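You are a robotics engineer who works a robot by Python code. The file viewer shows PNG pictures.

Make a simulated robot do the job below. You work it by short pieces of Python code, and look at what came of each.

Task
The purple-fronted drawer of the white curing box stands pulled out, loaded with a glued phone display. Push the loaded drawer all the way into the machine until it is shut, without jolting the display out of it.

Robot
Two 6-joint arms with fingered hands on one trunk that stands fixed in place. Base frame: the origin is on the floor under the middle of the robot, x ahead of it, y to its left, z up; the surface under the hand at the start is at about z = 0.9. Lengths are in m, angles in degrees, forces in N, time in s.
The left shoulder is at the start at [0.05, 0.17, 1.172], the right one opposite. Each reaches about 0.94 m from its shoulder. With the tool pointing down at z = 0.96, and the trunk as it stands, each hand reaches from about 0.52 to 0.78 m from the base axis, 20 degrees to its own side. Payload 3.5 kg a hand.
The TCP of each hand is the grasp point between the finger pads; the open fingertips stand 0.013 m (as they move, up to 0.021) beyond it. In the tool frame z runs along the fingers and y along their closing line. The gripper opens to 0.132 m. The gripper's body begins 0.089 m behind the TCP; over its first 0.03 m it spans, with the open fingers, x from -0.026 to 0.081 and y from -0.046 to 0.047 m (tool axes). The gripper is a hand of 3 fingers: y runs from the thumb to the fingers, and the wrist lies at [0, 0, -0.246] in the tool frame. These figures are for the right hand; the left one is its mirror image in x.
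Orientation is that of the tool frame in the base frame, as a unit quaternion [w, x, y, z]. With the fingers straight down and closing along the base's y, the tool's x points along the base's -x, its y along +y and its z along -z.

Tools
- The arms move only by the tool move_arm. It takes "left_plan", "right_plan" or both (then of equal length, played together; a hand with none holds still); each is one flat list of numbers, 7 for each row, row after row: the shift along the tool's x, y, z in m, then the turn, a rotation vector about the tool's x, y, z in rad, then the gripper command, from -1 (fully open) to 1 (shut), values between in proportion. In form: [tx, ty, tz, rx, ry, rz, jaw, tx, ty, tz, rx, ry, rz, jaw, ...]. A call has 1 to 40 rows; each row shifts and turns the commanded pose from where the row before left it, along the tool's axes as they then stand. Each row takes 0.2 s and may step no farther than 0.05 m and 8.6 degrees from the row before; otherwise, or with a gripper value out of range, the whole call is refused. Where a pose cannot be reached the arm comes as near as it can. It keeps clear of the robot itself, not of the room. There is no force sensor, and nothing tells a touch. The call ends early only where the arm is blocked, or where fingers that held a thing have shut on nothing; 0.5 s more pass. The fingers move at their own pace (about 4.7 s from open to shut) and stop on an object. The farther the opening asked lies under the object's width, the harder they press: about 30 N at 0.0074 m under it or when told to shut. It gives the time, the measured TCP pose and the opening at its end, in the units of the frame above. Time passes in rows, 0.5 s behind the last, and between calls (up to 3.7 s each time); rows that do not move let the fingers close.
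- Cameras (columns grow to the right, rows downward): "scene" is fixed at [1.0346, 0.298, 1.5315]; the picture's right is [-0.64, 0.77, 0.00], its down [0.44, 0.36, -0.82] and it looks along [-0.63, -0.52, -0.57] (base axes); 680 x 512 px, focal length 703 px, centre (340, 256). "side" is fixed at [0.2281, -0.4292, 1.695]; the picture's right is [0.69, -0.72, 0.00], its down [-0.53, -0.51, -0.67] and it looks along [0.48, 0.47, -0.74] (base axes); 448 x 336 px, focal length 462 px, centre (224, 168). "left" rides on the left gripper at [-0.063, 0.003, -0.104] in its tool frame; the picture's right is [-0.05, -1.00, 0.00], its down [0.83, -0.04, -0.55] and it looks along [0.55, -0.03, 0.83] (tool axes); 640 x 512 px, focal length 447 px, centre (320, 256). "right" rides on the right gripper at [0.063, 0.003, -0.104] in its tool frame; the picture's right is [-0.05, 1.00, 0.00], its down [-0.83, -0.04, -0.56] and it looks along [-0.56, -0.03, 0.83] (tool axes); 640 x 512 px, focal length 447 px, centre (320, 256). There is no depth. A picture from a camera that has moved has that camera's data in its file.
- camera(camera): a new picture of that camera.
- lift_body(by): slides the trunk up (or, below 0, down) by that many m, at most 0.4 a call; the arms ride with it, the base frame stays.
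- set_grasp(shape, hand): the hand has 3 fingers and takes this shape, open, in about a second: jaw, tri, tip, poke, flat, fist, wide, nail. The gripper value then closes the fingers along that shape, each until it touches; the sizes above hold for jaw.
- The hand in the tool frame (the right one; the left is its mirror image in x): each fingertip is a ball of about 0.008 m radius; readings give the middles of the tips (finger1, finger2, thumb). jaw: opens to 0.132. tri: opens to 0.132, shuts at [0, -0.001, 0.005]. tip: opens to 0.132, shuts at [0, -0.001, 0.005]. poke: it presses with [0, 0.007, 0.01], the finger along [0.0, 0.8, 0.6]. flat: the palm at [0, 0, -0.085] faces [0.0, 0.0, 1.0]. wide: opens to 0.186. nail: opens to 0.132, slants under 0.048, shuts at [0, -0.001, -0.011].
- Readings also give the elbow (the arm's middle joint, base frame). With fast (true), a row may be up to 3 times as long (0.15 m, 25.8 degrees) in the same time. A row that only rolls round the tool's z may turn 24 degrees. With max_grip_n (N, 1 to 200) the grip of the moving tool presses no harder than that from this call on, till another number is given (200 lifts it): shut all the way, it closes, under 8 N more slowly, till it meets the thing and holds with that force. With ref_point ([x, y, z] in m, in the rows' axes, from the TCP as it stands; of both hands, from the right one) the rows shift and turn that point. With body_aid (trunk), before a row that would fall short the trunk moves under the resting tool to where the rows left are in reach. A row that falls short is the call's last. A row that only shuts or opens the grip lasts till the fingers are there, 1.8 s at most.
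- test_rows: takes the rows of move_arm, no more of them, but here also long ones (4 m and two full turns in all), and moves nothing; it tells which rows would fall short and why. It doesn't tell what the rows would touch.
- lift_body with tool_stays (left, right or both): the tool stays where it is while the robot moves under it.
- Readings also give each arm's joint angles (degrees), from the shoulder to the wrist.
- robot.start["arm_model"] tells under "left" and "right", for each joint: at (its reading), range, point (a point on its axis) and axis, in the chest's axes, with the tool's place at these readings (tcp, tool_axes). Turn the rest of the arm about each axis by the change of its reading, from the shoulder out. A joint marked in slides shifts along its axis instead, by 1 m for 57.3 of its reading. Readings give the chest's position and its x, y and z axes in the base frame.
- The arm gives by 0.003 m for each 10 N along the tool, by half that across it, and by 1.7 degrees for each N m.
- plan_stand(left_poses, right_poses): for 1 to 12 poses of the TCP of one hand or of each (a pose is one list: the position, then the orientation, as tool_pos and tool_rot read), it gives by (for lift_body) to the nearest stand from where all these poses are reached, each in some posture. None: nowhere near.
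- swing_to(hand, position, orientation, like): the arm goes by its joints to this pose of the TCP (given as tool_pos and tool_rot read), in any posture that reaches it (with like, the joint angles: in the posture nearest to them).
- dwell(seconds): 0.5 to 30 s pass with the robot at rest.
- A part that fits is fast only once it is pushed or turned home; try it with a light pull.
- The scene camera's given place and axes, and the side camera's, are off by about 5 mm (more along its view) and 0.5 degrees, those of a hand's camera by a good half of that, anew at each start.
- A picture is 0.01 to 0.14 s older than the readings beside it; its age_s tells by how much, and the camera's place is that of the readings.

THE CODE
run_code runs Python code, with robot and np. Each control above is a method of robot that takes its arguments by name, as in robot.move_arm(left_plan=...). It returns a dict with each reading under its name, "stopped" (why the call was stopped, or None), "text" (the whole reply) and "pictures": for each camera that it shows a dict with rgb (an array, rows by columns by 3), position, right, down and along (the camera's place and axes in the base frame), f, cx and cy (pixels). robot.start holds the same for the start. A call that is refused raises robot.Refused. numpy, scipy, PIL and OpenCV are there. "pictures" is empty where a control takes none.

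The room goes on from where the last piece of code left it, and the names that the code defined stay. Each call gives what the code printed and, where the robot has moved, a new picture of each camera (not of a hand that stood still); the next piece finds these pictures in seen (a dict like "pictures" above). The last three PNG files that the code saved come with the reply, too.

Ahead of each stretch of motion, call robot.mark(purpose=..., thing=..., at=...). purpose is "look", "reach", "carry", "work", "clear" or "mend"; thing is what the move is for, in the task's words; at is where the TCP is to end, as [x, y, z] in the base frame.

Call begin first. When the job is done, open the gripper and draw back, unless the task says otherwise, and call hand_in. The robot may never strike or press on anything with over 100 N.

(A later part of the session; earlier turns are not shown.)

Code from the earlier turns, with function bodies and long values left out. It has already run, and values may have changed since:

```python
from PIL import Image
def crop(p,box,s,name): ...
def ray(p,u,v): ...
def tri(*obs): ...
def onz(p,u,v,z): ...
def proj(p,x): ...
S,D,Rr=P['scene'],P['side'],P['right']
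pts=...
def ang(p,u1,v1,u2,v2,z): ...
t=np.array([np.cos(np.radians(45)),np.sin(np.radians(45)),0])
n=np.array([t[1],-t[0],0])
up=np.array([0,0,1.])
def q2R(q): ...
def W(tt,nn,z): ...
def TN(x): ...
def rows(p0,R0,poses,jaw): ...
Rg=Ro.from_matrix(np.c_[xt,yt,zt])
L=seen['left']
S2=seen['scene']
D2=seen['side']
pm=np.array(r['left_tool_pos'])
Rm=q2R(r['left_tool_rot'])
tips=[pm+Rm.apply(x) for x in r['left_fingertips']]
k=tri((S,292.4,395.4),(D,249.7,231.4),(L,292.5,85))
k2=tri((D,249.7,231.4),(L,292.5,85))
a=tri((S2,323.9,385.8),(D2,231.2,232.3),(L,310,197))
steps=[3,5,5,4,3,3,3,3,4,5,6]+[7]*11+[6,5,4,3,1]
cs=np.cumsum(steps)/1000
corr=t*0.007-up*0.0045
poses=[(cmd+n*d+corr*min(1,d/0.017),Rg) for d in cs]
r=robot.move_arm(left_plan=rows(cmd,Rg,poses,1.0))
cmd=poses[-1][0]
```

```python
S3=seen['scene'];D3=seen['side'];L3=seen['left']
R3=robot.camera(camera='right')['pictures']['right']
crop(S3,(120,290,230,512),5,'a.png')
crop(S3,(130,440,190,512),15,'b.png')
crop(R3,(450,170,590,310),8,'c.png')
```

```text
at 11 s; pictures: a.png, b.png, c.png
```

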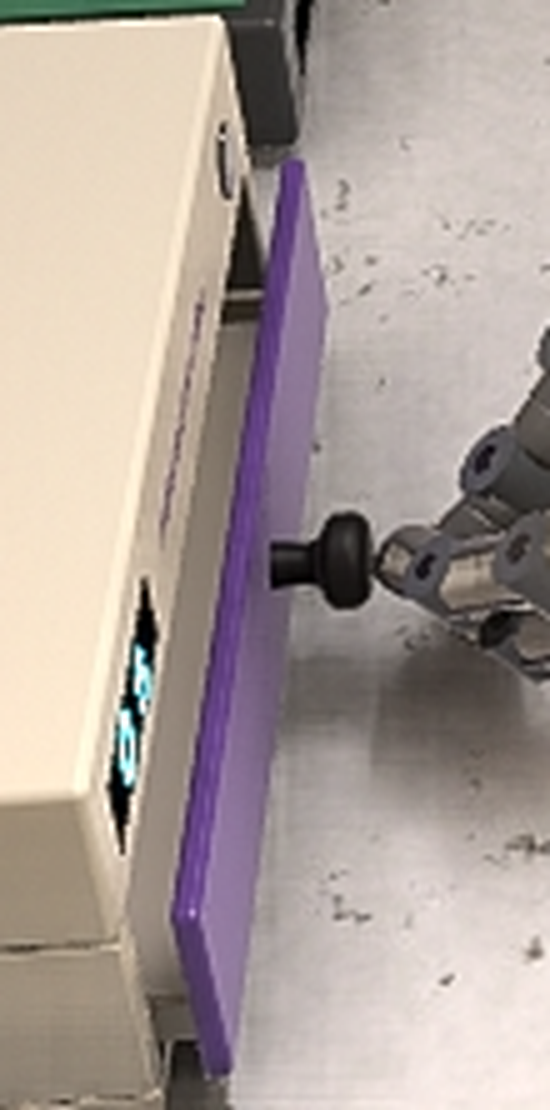

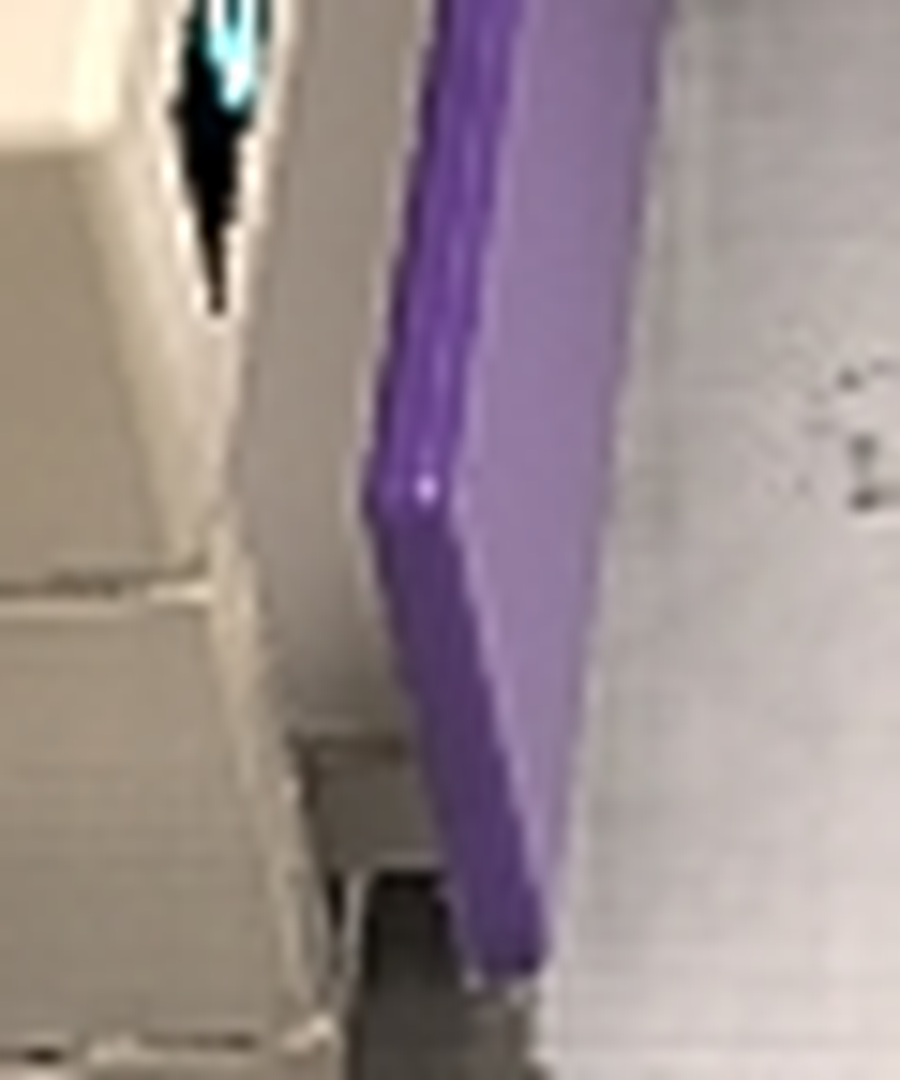

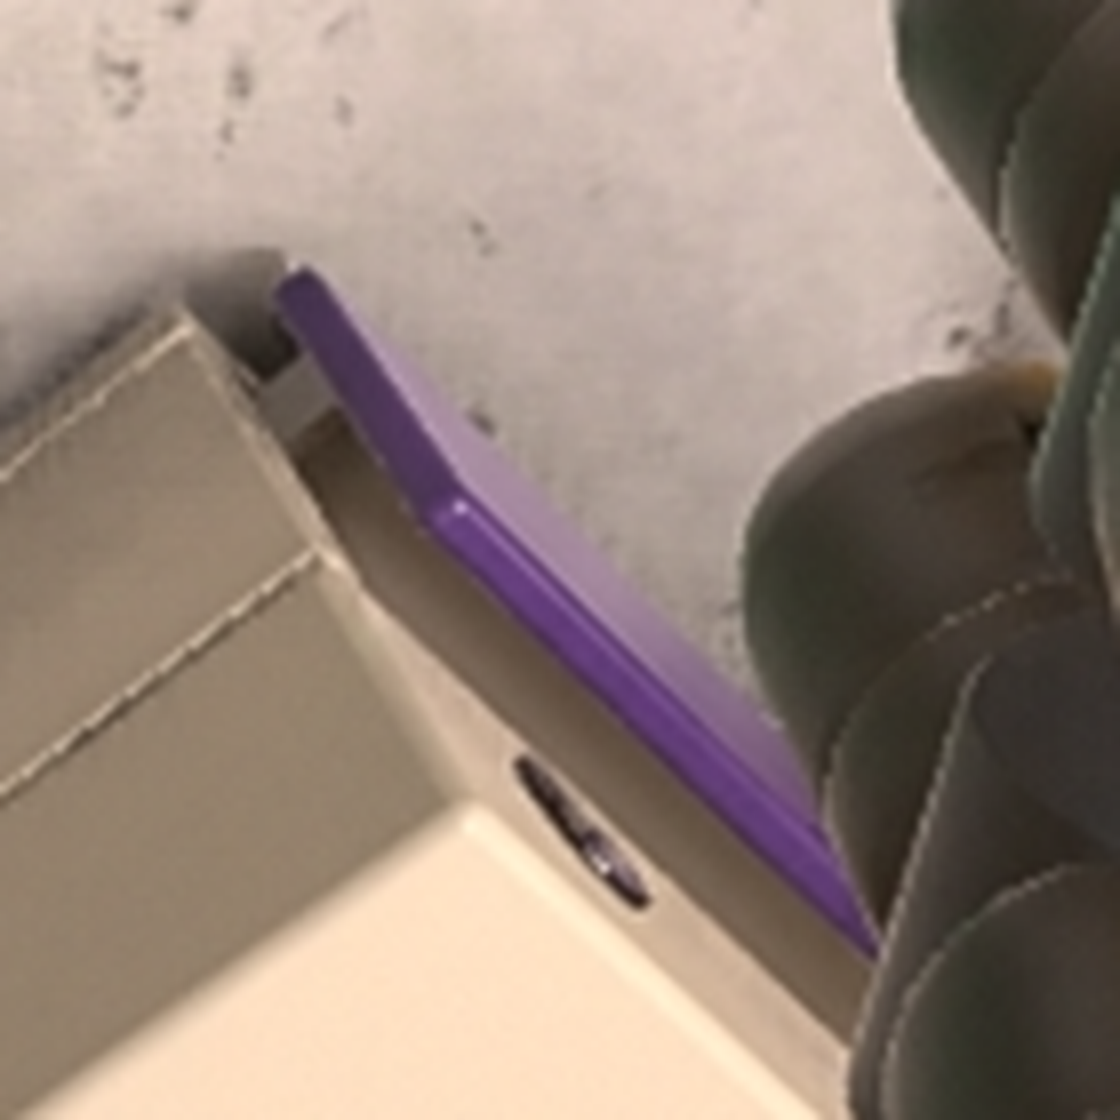

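```python
def ont(p,u,v,tt):
    o,d=ray(p,u,v);return o+d*(tt-o@t)/(d@t)
print('panel far top', TN(tri((S3,120+292/5,290+162/5),(R3,450+445/8,170+515/8))[0]))
print('S inner near top',TN(onz(S3,130+365/15,440+495/15,0.964)),'outer',TN(onz(S3,130+452/15,440+495/15,0.964)))
print('S inner far top',TN(onz(S3,120+281/5,290+162/5,0.964)))
print('S box seam near',TN(onz(S3,130+235/15,440+470/15,0.959)),TN(onz(S3,130+295/15,440+30/15,0.959)))
print('R inner top',TN(onz(R3,450+422/8,170+522/8,0.964)),TN(onz(R3,450+872/8,170+955/8,0.964)))
print('R box seam',TN(onz(R3,450+365/8,170+595/8,0.959)),TN(onz(R3,450+845/8,170+1050/8,0.959)))
print('knob',TN(onz(S3,120+347/5,290+560/5,0.941)),TN(onz(S,292.4,395.4,0.941)))
```

```text
panel far top [0.2525 0.6585 0.9626]
S inner near top [0.4827 0.6605 0.964 ] outer [0.4832 0.6548 0.964 ]
S inner far top [0.2539 0.6613 0.964 ]
S box seam near [0.4758 0.6705 0.959 ] [0.4386 0.6713 0.959 ]
R inner top [0.2503 0.6598 0.964 ] [0.3319 0.6596 0.964 ]
R box seam [0.2571 0.6695 0.959 ] [0.3467 0.6696 0.959 ]
knob [0.3685 0.6386 0.941 ] [0.3692 0.522  0.941 ]
at 11 s; pictures: none, as the robot has not moved
```

```python
cs=np.cumsum([1.5,2,2,2,1.5,1.5,1,1])/1000
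poses=[(cmd+n*d,Rg) for d in cs]
robot.mark(purpose="work",thing="purple-fronted drawer",at=[float(x) for x in poses[-1][0]])
r=robot.move_arm(left_plan=rows(cmd,Rg,poses,1.0)); print(r['text'])
cmd=poses[-1][0]; print(TN(cmd),TN(r['left_tool_pos']))
S4=robot.camera(camera='scene')['pictures']['scene']
R4=robot.camera(camera='right')['pictures']['right']
crop(S4,(120,290,230,512),5,'a.png')
crop(S4,(130,440,190,512),15,'b.png')
crop(R4,(450,170,590,310),8,'c.png')
```

```text
clock: 13.5
left_tool_pos: [0.7006, -0.1772, 0.9334]
left_tool_rot: [0.388, 0.348, 0.838, -0.162]
left_finger_gap: 0.0
left_shape: jaw
left_fingertips: [[-0.0127, 0.0023, 0.0024], [0.0119, 0.0019, 0.0055], [-0.0004, -0.0062, 0.0025]]
left_joint angles: [-22.5, 82.0, 0.0, 8.4, 28.4, -38.1, 51.9]
left_elbow: [0.4794, -0.0079, 1.1096]
right_tool_pos: [0.5155, -0.4278, 1.1647]
right_tool_rot: [0.0, 0.001, 1.0, 0.001]
right_finger_gap: 0.1319
right_shape: jaw
right_fingertips: [[0.0115, 0.0739, 0.0049], [-0.0118, 0.0735, 0.0054], [0.0, -0.0753, 0.0041]]
right_joint angles: [29.1, 114.3, 0.0, 9.3, 0.1, -114.2, -119.0]
right_elbow: [0.4342, -0.3851, 1.37]
left joints allow a turn about the tool's z of: [220.0, -120.0]
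trunk travel left (down, up): [-0.657, 0.053]
chest position: [0.0011, -0.0008, 1.1718]
chest axes: [[1.0, 0.0001, -0.0005], [-0.0001, 1.0, 0.0], [0.0005, 0.0, 1.0]]
[0.37   0.6265 0.932 ] [0.3701 0.6207 0.9334]
at 14 s; pictures: scene, left, side, a.png, b.png, c.png
```

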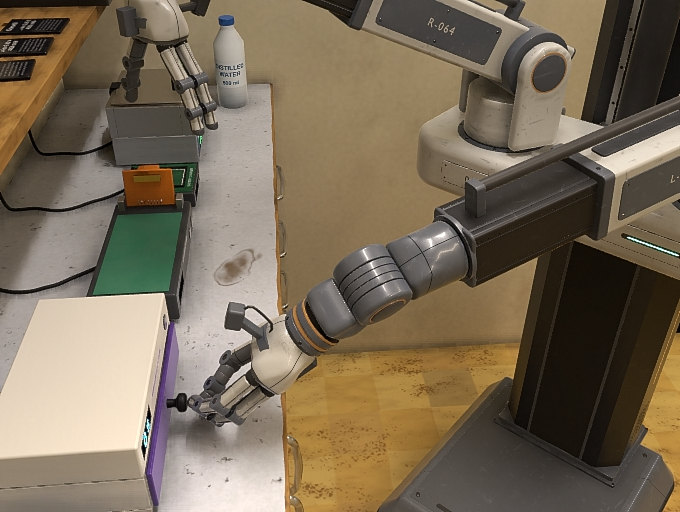

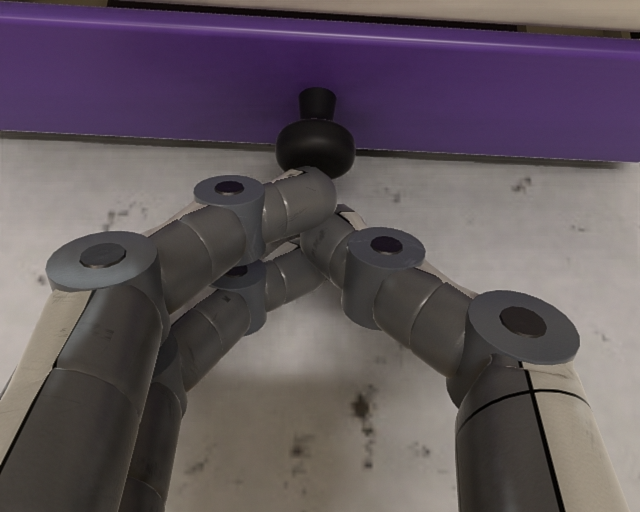

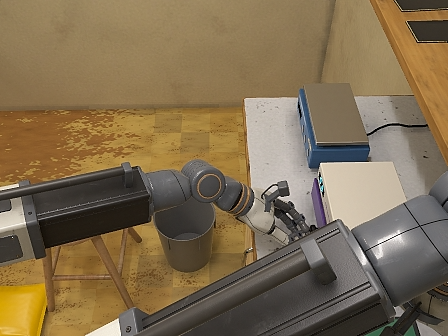

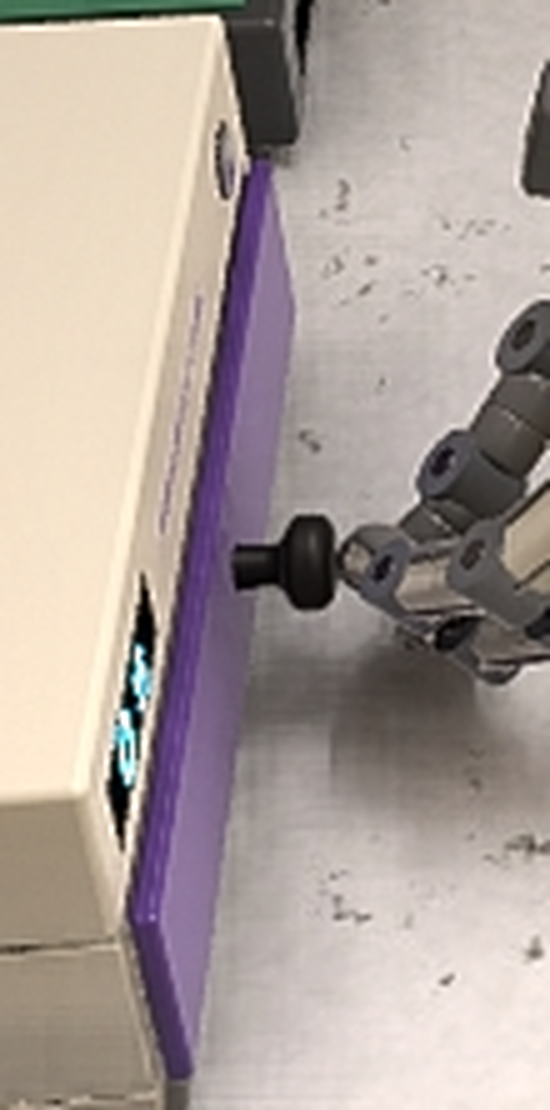

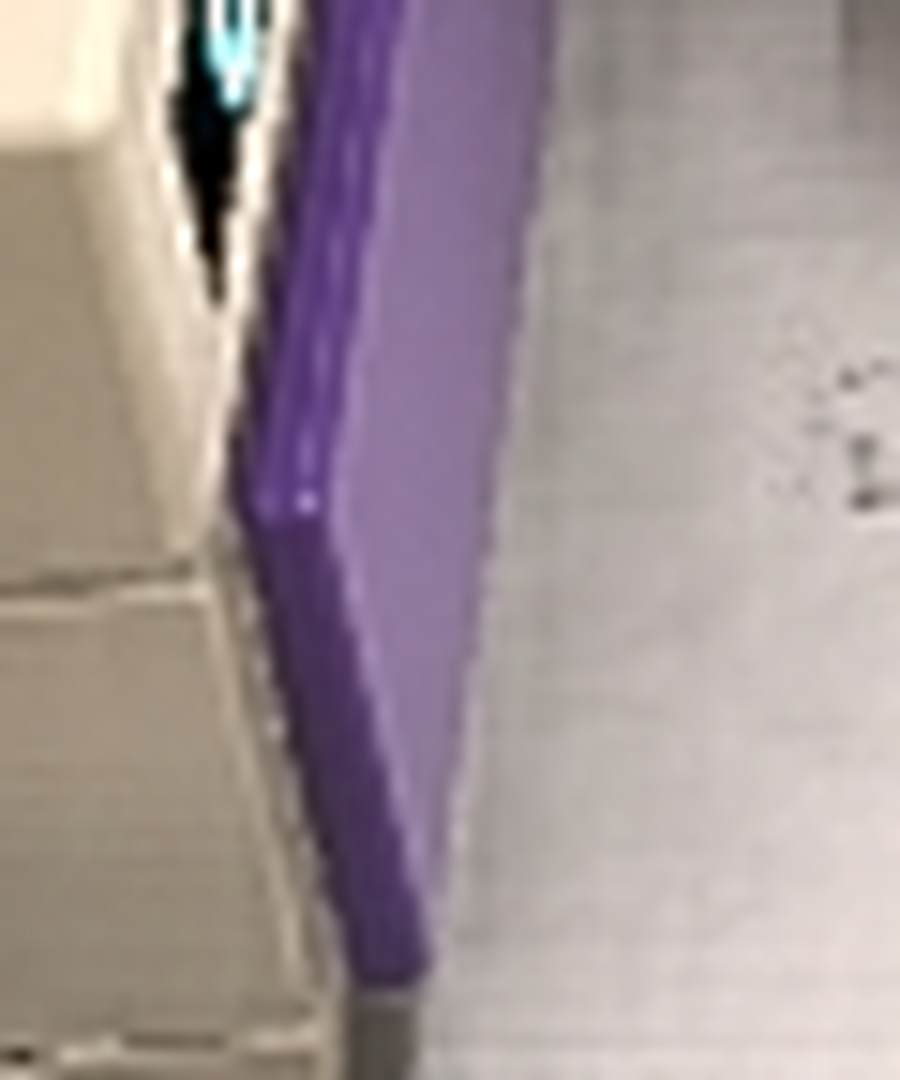

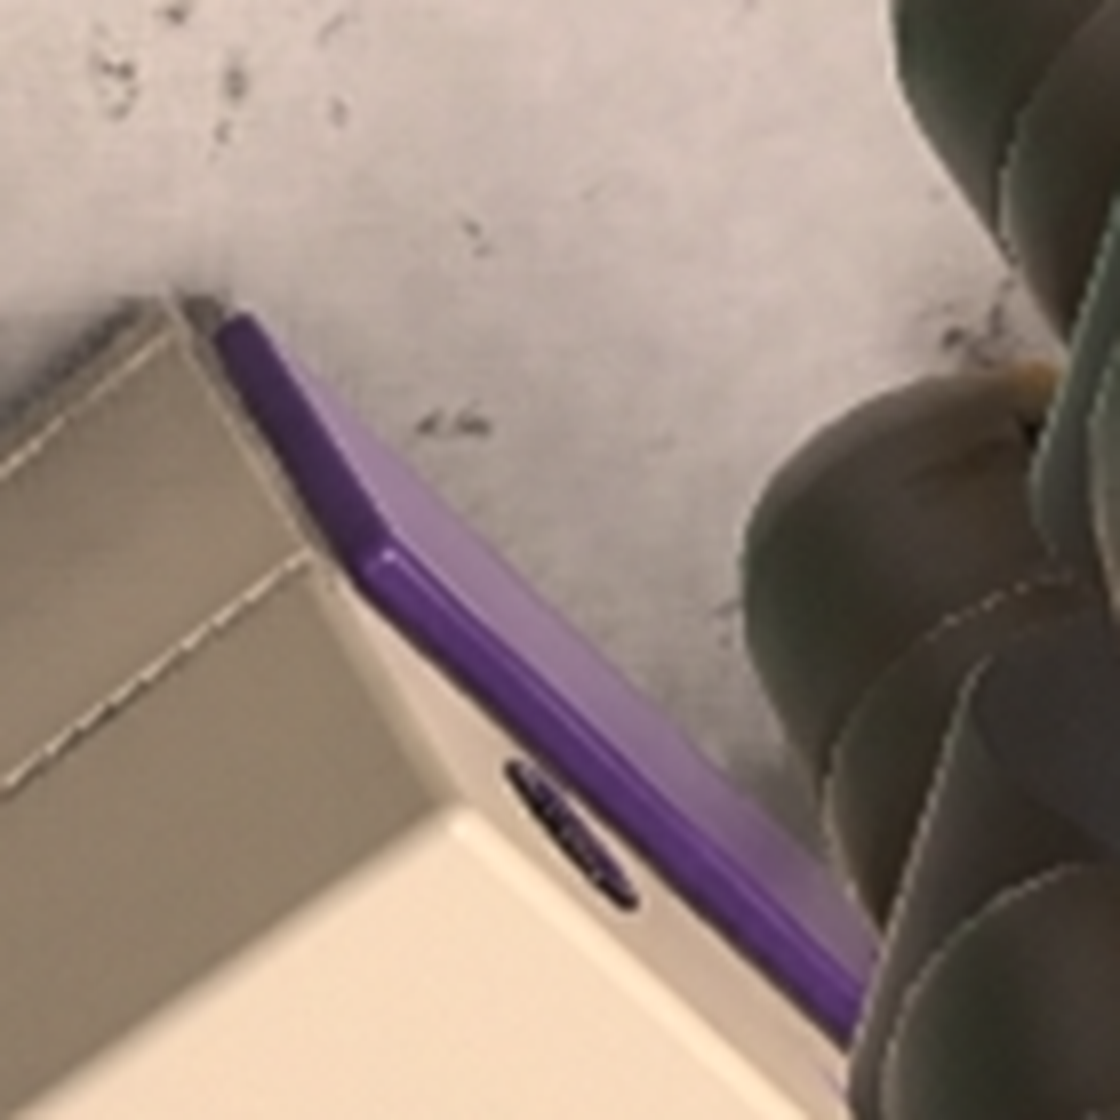

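```python
import cv2
def shift(A,B,box):
    x0,y0,x1,y1=box
    a=cv2.cvtColor(A['rgb'],cv2.COLOR_RGB2GRAY)[y0:y1,x0:x1].astype(np.float32);b=cv2.cvtColor(B['rgb'],cv2.COLOR_RGB2GRAY)[y0:y1,x0:x1].astype(np.float32)
    w=np.eye(2,3,dtype=np.float32);_,w=cv2.findTransformECC(a,b,w,cv2.MOTION_TRANSLATION);return w[:,2]
print('box back corner',shift(S,S3,(20,290,60,330)),shift(S,S4,(20,290,60,330)))
print('box near corner',shift(S,S3,(115,430,143,490)),shift(S,S4,(115,430,143,490)))
print('green',shift(S,S4,(90,160,200,280)))
print('side box',shift(D,seen['side'],(380,152,405,185)))
print('knob',shift({'rgb':np.roll(S3['rgb'],-7,1)},S4,(172,389,187,415)))
L4=seen['left']
crop(L4,(400,0,640,80),5,'a.png')
crop(L4,(0,0,240,80),5,'b.png')
im=np.concatenate([x['rgb'][400:470,130:165] for x in (S,S3,S4,seen['scene'])],1)
Image.fromarray(im).resize((im.shape[1]*9,im.shape[0]*9),Image.LANCZOS).save('c.png')
for v in (350,400,440): print(v,[tuple(int(c) for c in S4['rgb'][v,u]) for u in range(int(169-(v-325)*0.157)-4,int(169-(v-325)*0.157)+6)])
```

```text
box back corner [-0.0181  0.0007] [-0.2352 -0.332 ]
box near corner [ 0.1049 -0.038 ] [-0.129  -0.0989]
green [-0.0166  0.0057]
side box [ 0.1153 -0.1117]
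knob [-0.263   0.3722]
350 [(202, 184, 173), (198, 181, 165), (217, 202, 188), (89, 74, 73), (52, 34, 56), (83, 59, 104), (83, 55, 113), (91, 61, 122), (90, 61, 117), (146, 121, 164)]
400 [(193, 175, 159), (193, 175, 158), (207, 190, 176), (108, 92, 89), (66, 46, 65), (80, 55, 99), (89, 60, 117), (86, 55, 116), (99, 69, 130), (83, 55, 108)]
440 [(243, 255, 255), (73, 86, 78), (238, 230, 216), (218, 203, 192), (90, 73, 79), (64, 43, 75), (90, 64, 117), (92, 62, 124), (90, 59, 124), (105, 71, 139)]
at 14 s; pictures: a.png, b.png, c.png
```

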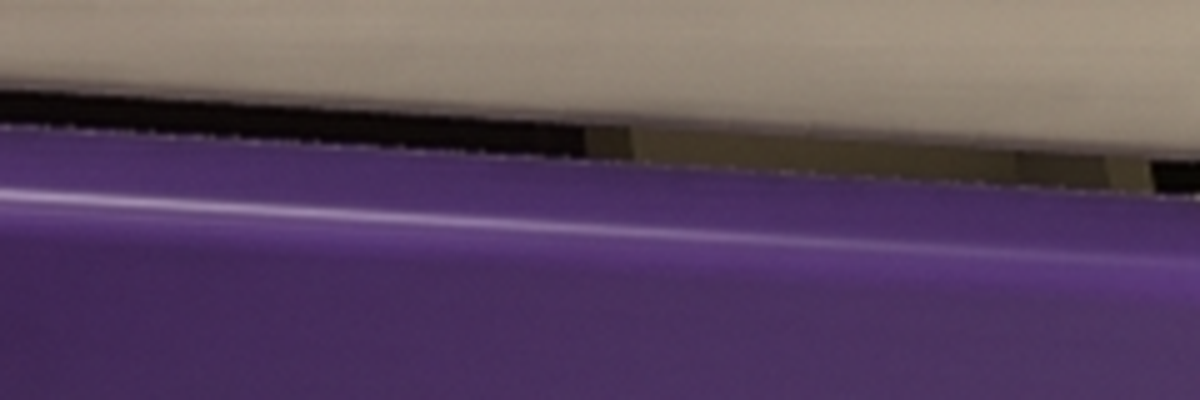

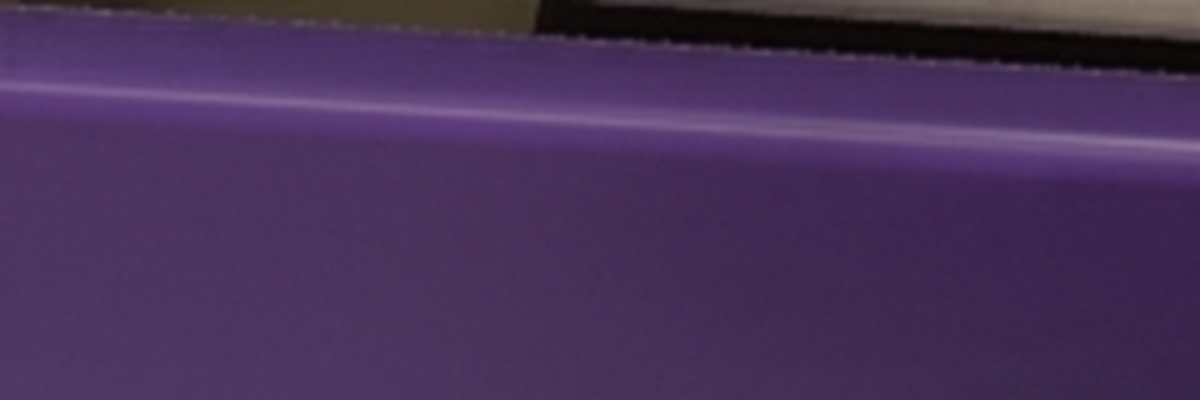

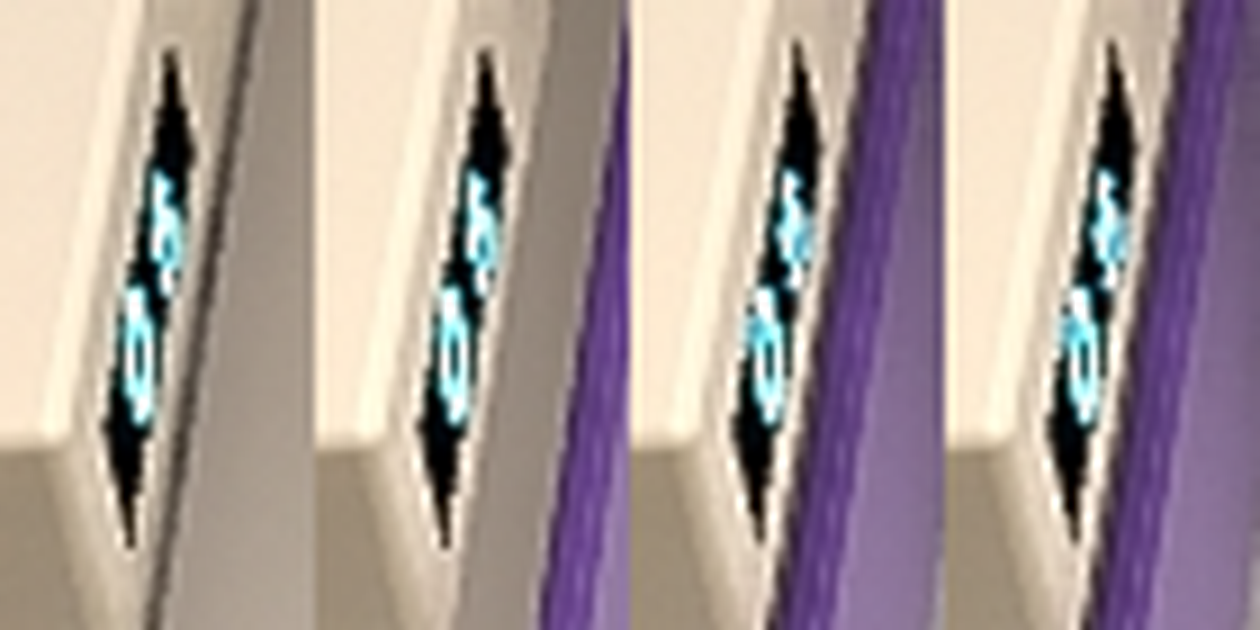

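```python
def avg(cam,k=6):
    ps=[robot.camera(camera=cam)['pictures'][cam] for _ in range(k)]
    p=dict(ps[0]);p['rgb']=np.mean([x['rgb'] for x in ps],0).astype(np.uint8);return p
S5=avg('scene');R5=avg('right')
def multi(ps,box,s,name):
    x0,y0,x1,y1=box
    im=np.concatenate([x['rgb'][y0:y1,x0:x1] for x in ps],1)
    Image.fromarray(im).resize((im.shape[1]*s,im.shape[0]*s),Image.BICUBIC).save(name)
multi([S,S3,S5],(155,310,190,365),14,'a.png')
multi([S,S3,S5],(135,460,170,512),14,'b.png')
multi([Rr,R3,R5],(462,198,512,258),10,'c.png')
```

```text
at 14 s; pictures: a.png, b.png, c.png
```

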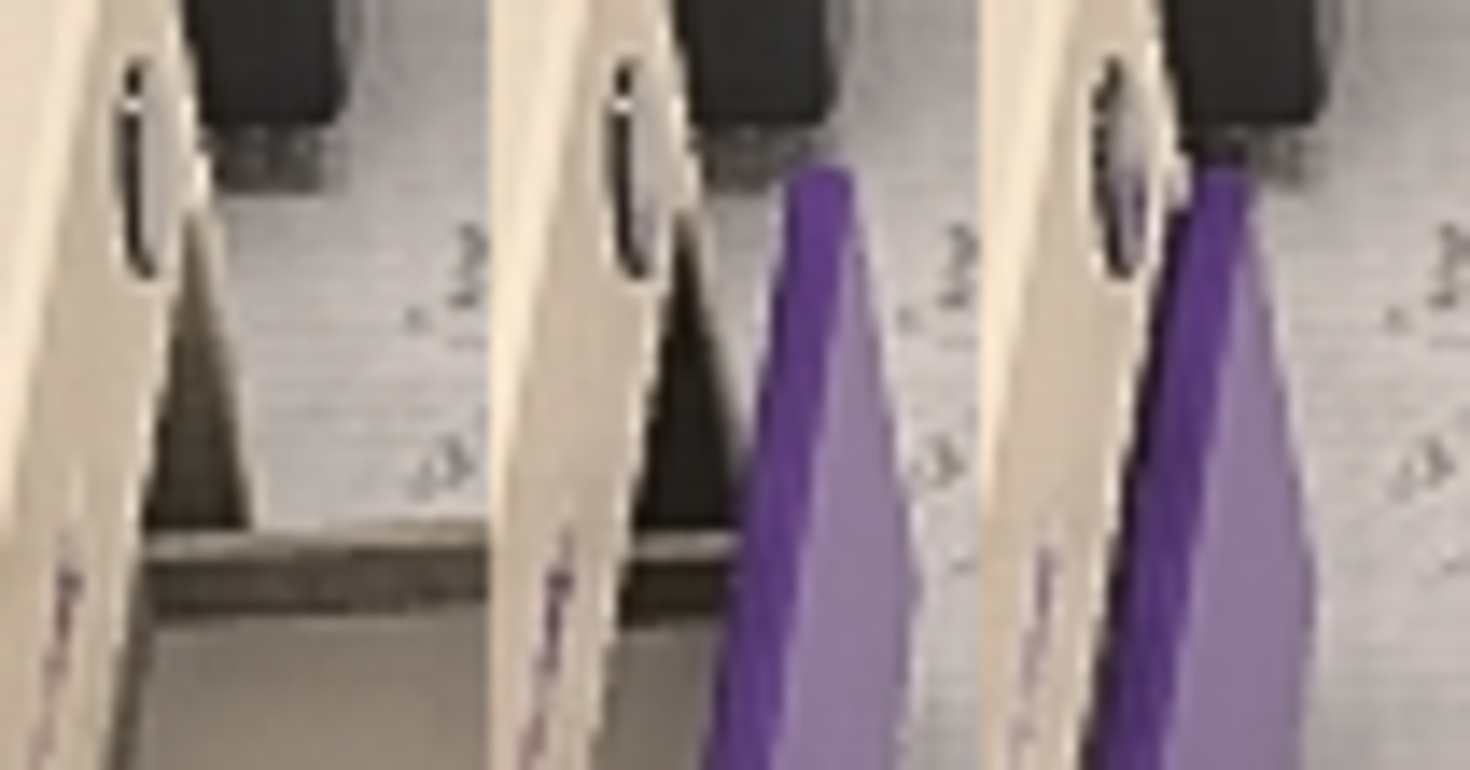

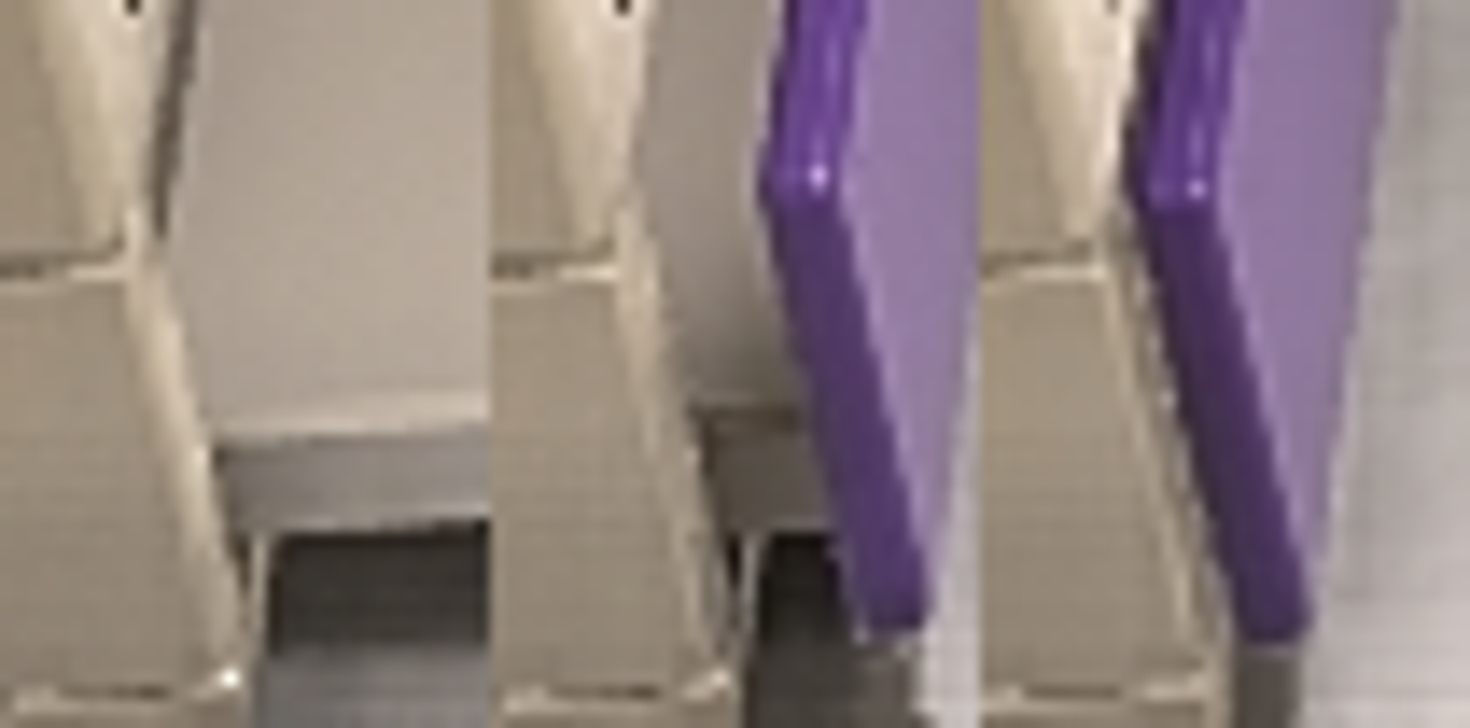

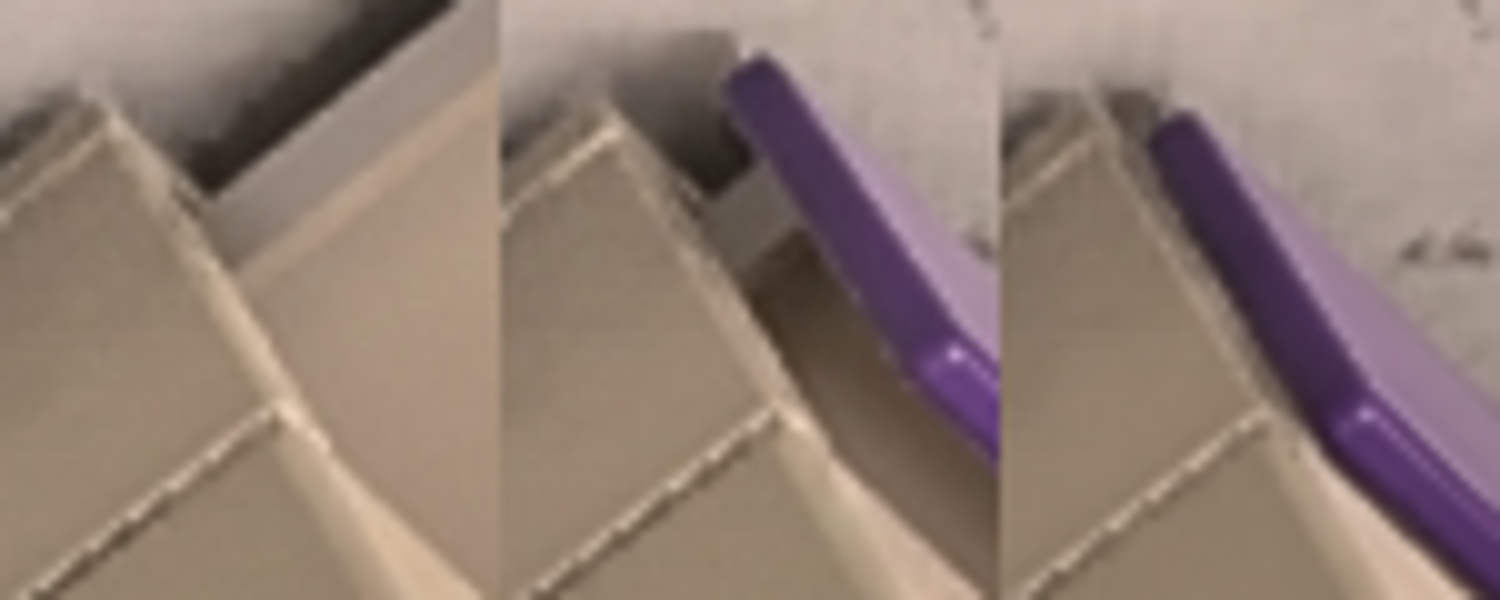

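```python
end=cmd-n*0.125+up*0.08; c=cmd-n*0.07
N=22;poses=[]
for i in range(1,N+1):
    s=i/N; s=s*s*(3-2*s)
    poses.append(((1-s)**2*cmd+2*s*(1-s)*c+s*s*end,Rg))
plan=rows(cmd,Rg,poses,-1.0)
for i in range(5): plan[7*i+6]=1.0
robot.mark(purpose="clear",thing="purple-fronted drawer",at=[float(x) for x in end])
r=robot.move_arm(left_plan=plan); print(r['text']); cmd=end
S6=avg('scene',3);R6=avg('right',3)
print('knob shift after release',shift(S5,S6,(170,389,186,415)),'box',shift(S,S6,(20,290,60,330)))
multi([S5,S6],(125,300,200,512),6,'a.png')
multi([R5,R6],(455,190,560,300),6,'b.png')
```

```text
clock: 18.2
left_tool_pos: [0.6155, -0.0926, 1.0142]
left_tool_rot: [0.389, 0.348, 0.838, -0.161]
left_finger_gap: 0.1319
left_shape: jaw
left_fingertips: [[-0.011, 0.0738, 0.0054], [0.0118, 0.074, 0.0067], [-0.0002, -0.0759, 0.0031]]
left_joint angles: [-16.7, 90.2, 0.0, 1.8, 29.5, -47.8, 50.0]
left_elbow: [0.3876, 0.0687, 1.1741]
right_tool_pos: [0.5159, -0.4283, 1.1642]
right_tool_rot: [0.0, 0.001, 1.0, 0.001]
right_finger_gap: 0.1319
right_shape: jaw
right_fingertips: [[0.0115, 0.0739, 0.0049], [-0.0118, 0.0735, 0.0054], [0.0, -0.0753, 0.0041]]
right_joint angles: [29.1, 114.3, 0.0, 9.3, 0.1, -114.2, -119.0]
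right_elbow: [0.4356, -0.3858, 1.3699]
left joints allow a turn about the tool's z of: [220.0, -120.0]
trunk travel left (down, up): [-0.657, 0.053]
chest position: [0.0006, -0.001, 1.1724]
chest axes: [[1.0, 0.0, -0.0008], [0.0, 1.0, 0.0005], [0.0008, -0.0005, 1.0]]
knob shift after release [ 0.0604 -0.1836] box [-0.2661 -0.2865]
at 18 s; pictures: scene, left, side, a.png, b.png
```

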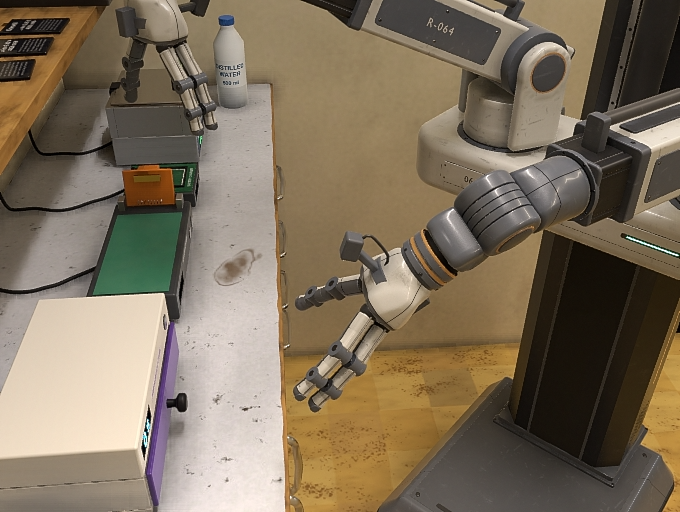

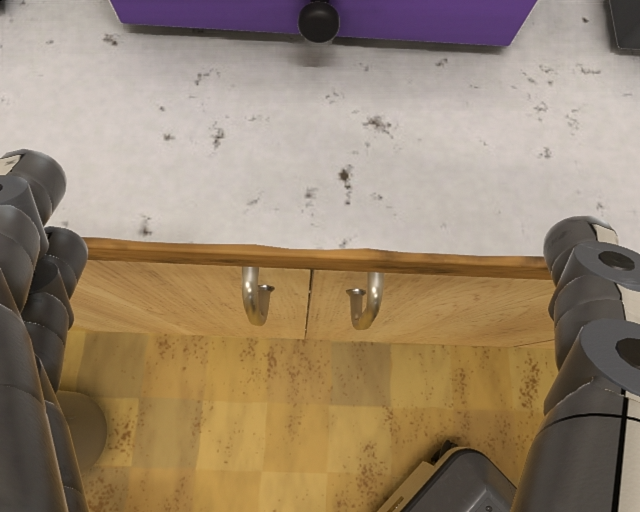

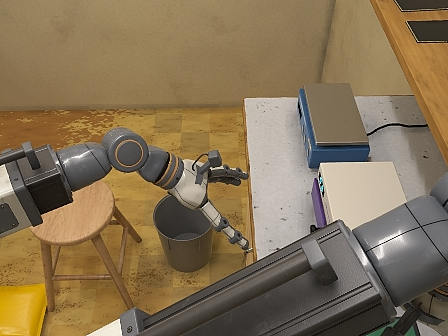

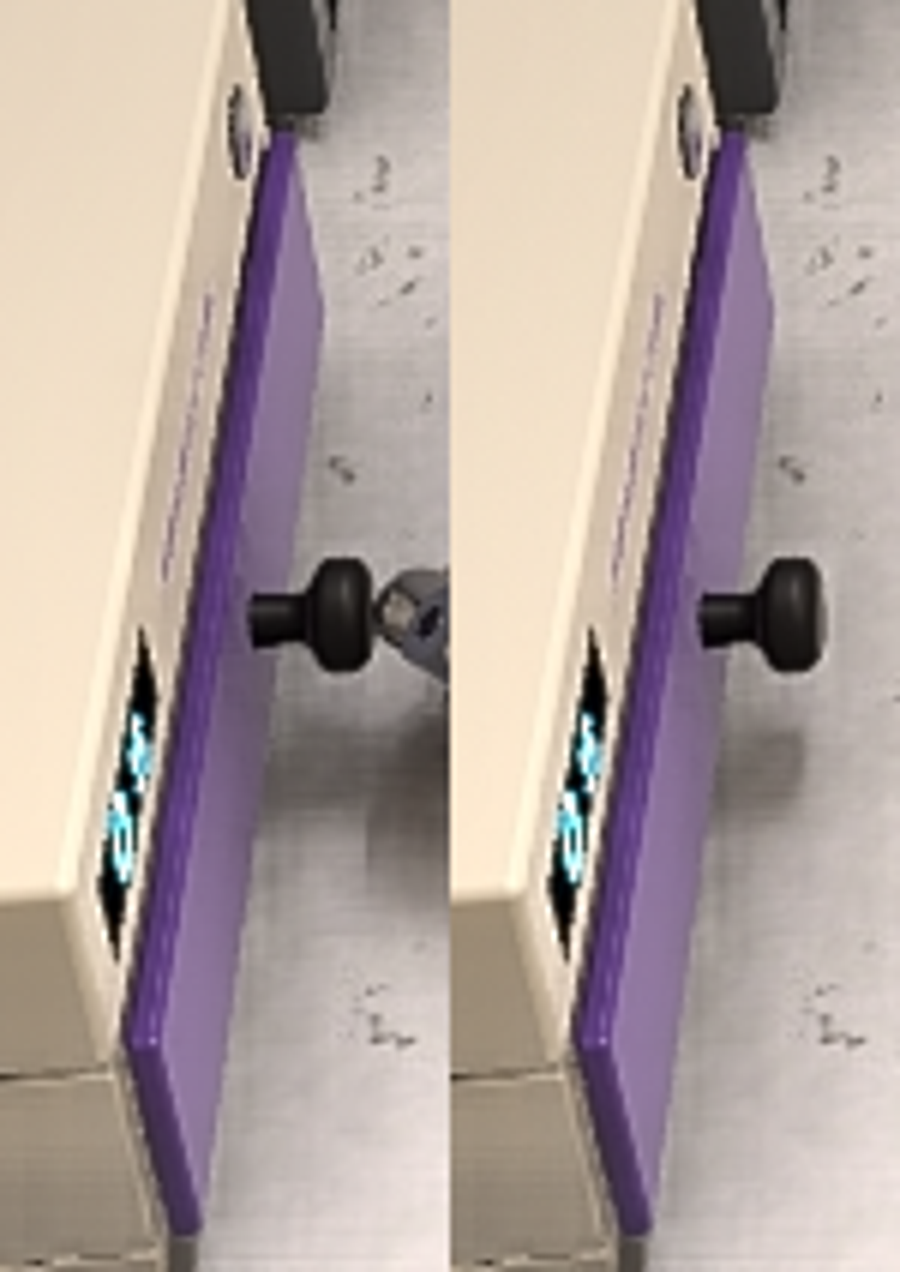

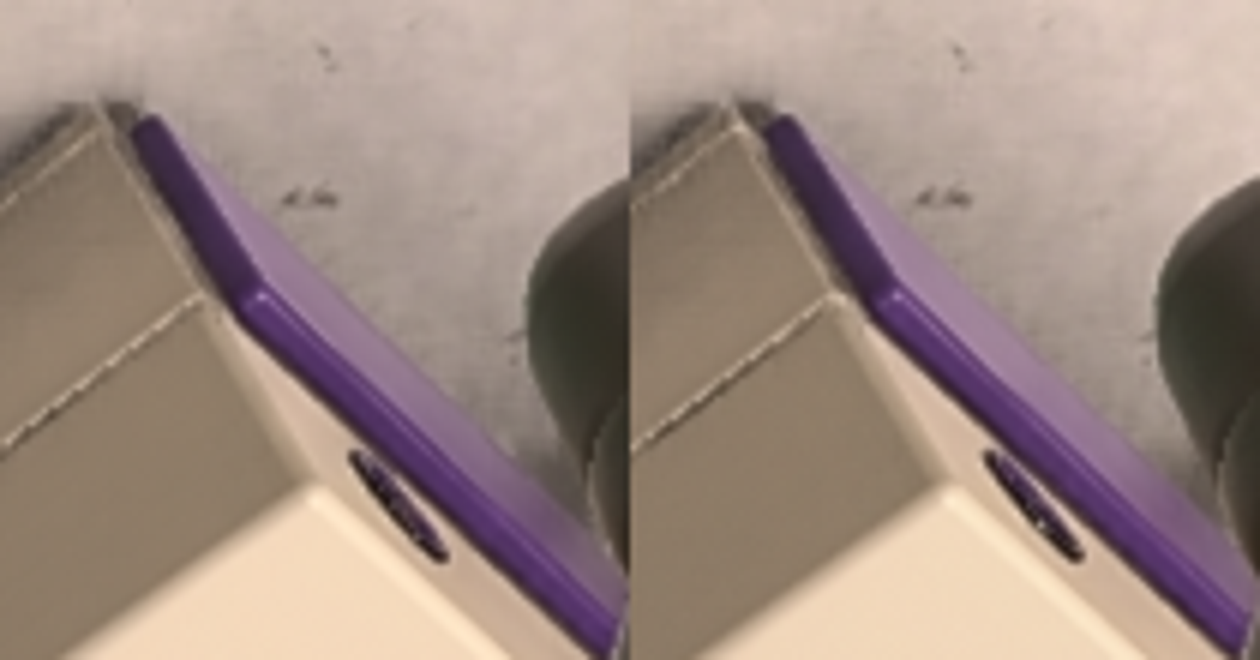

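Request:
hand_in()

```text
Handed in.
```

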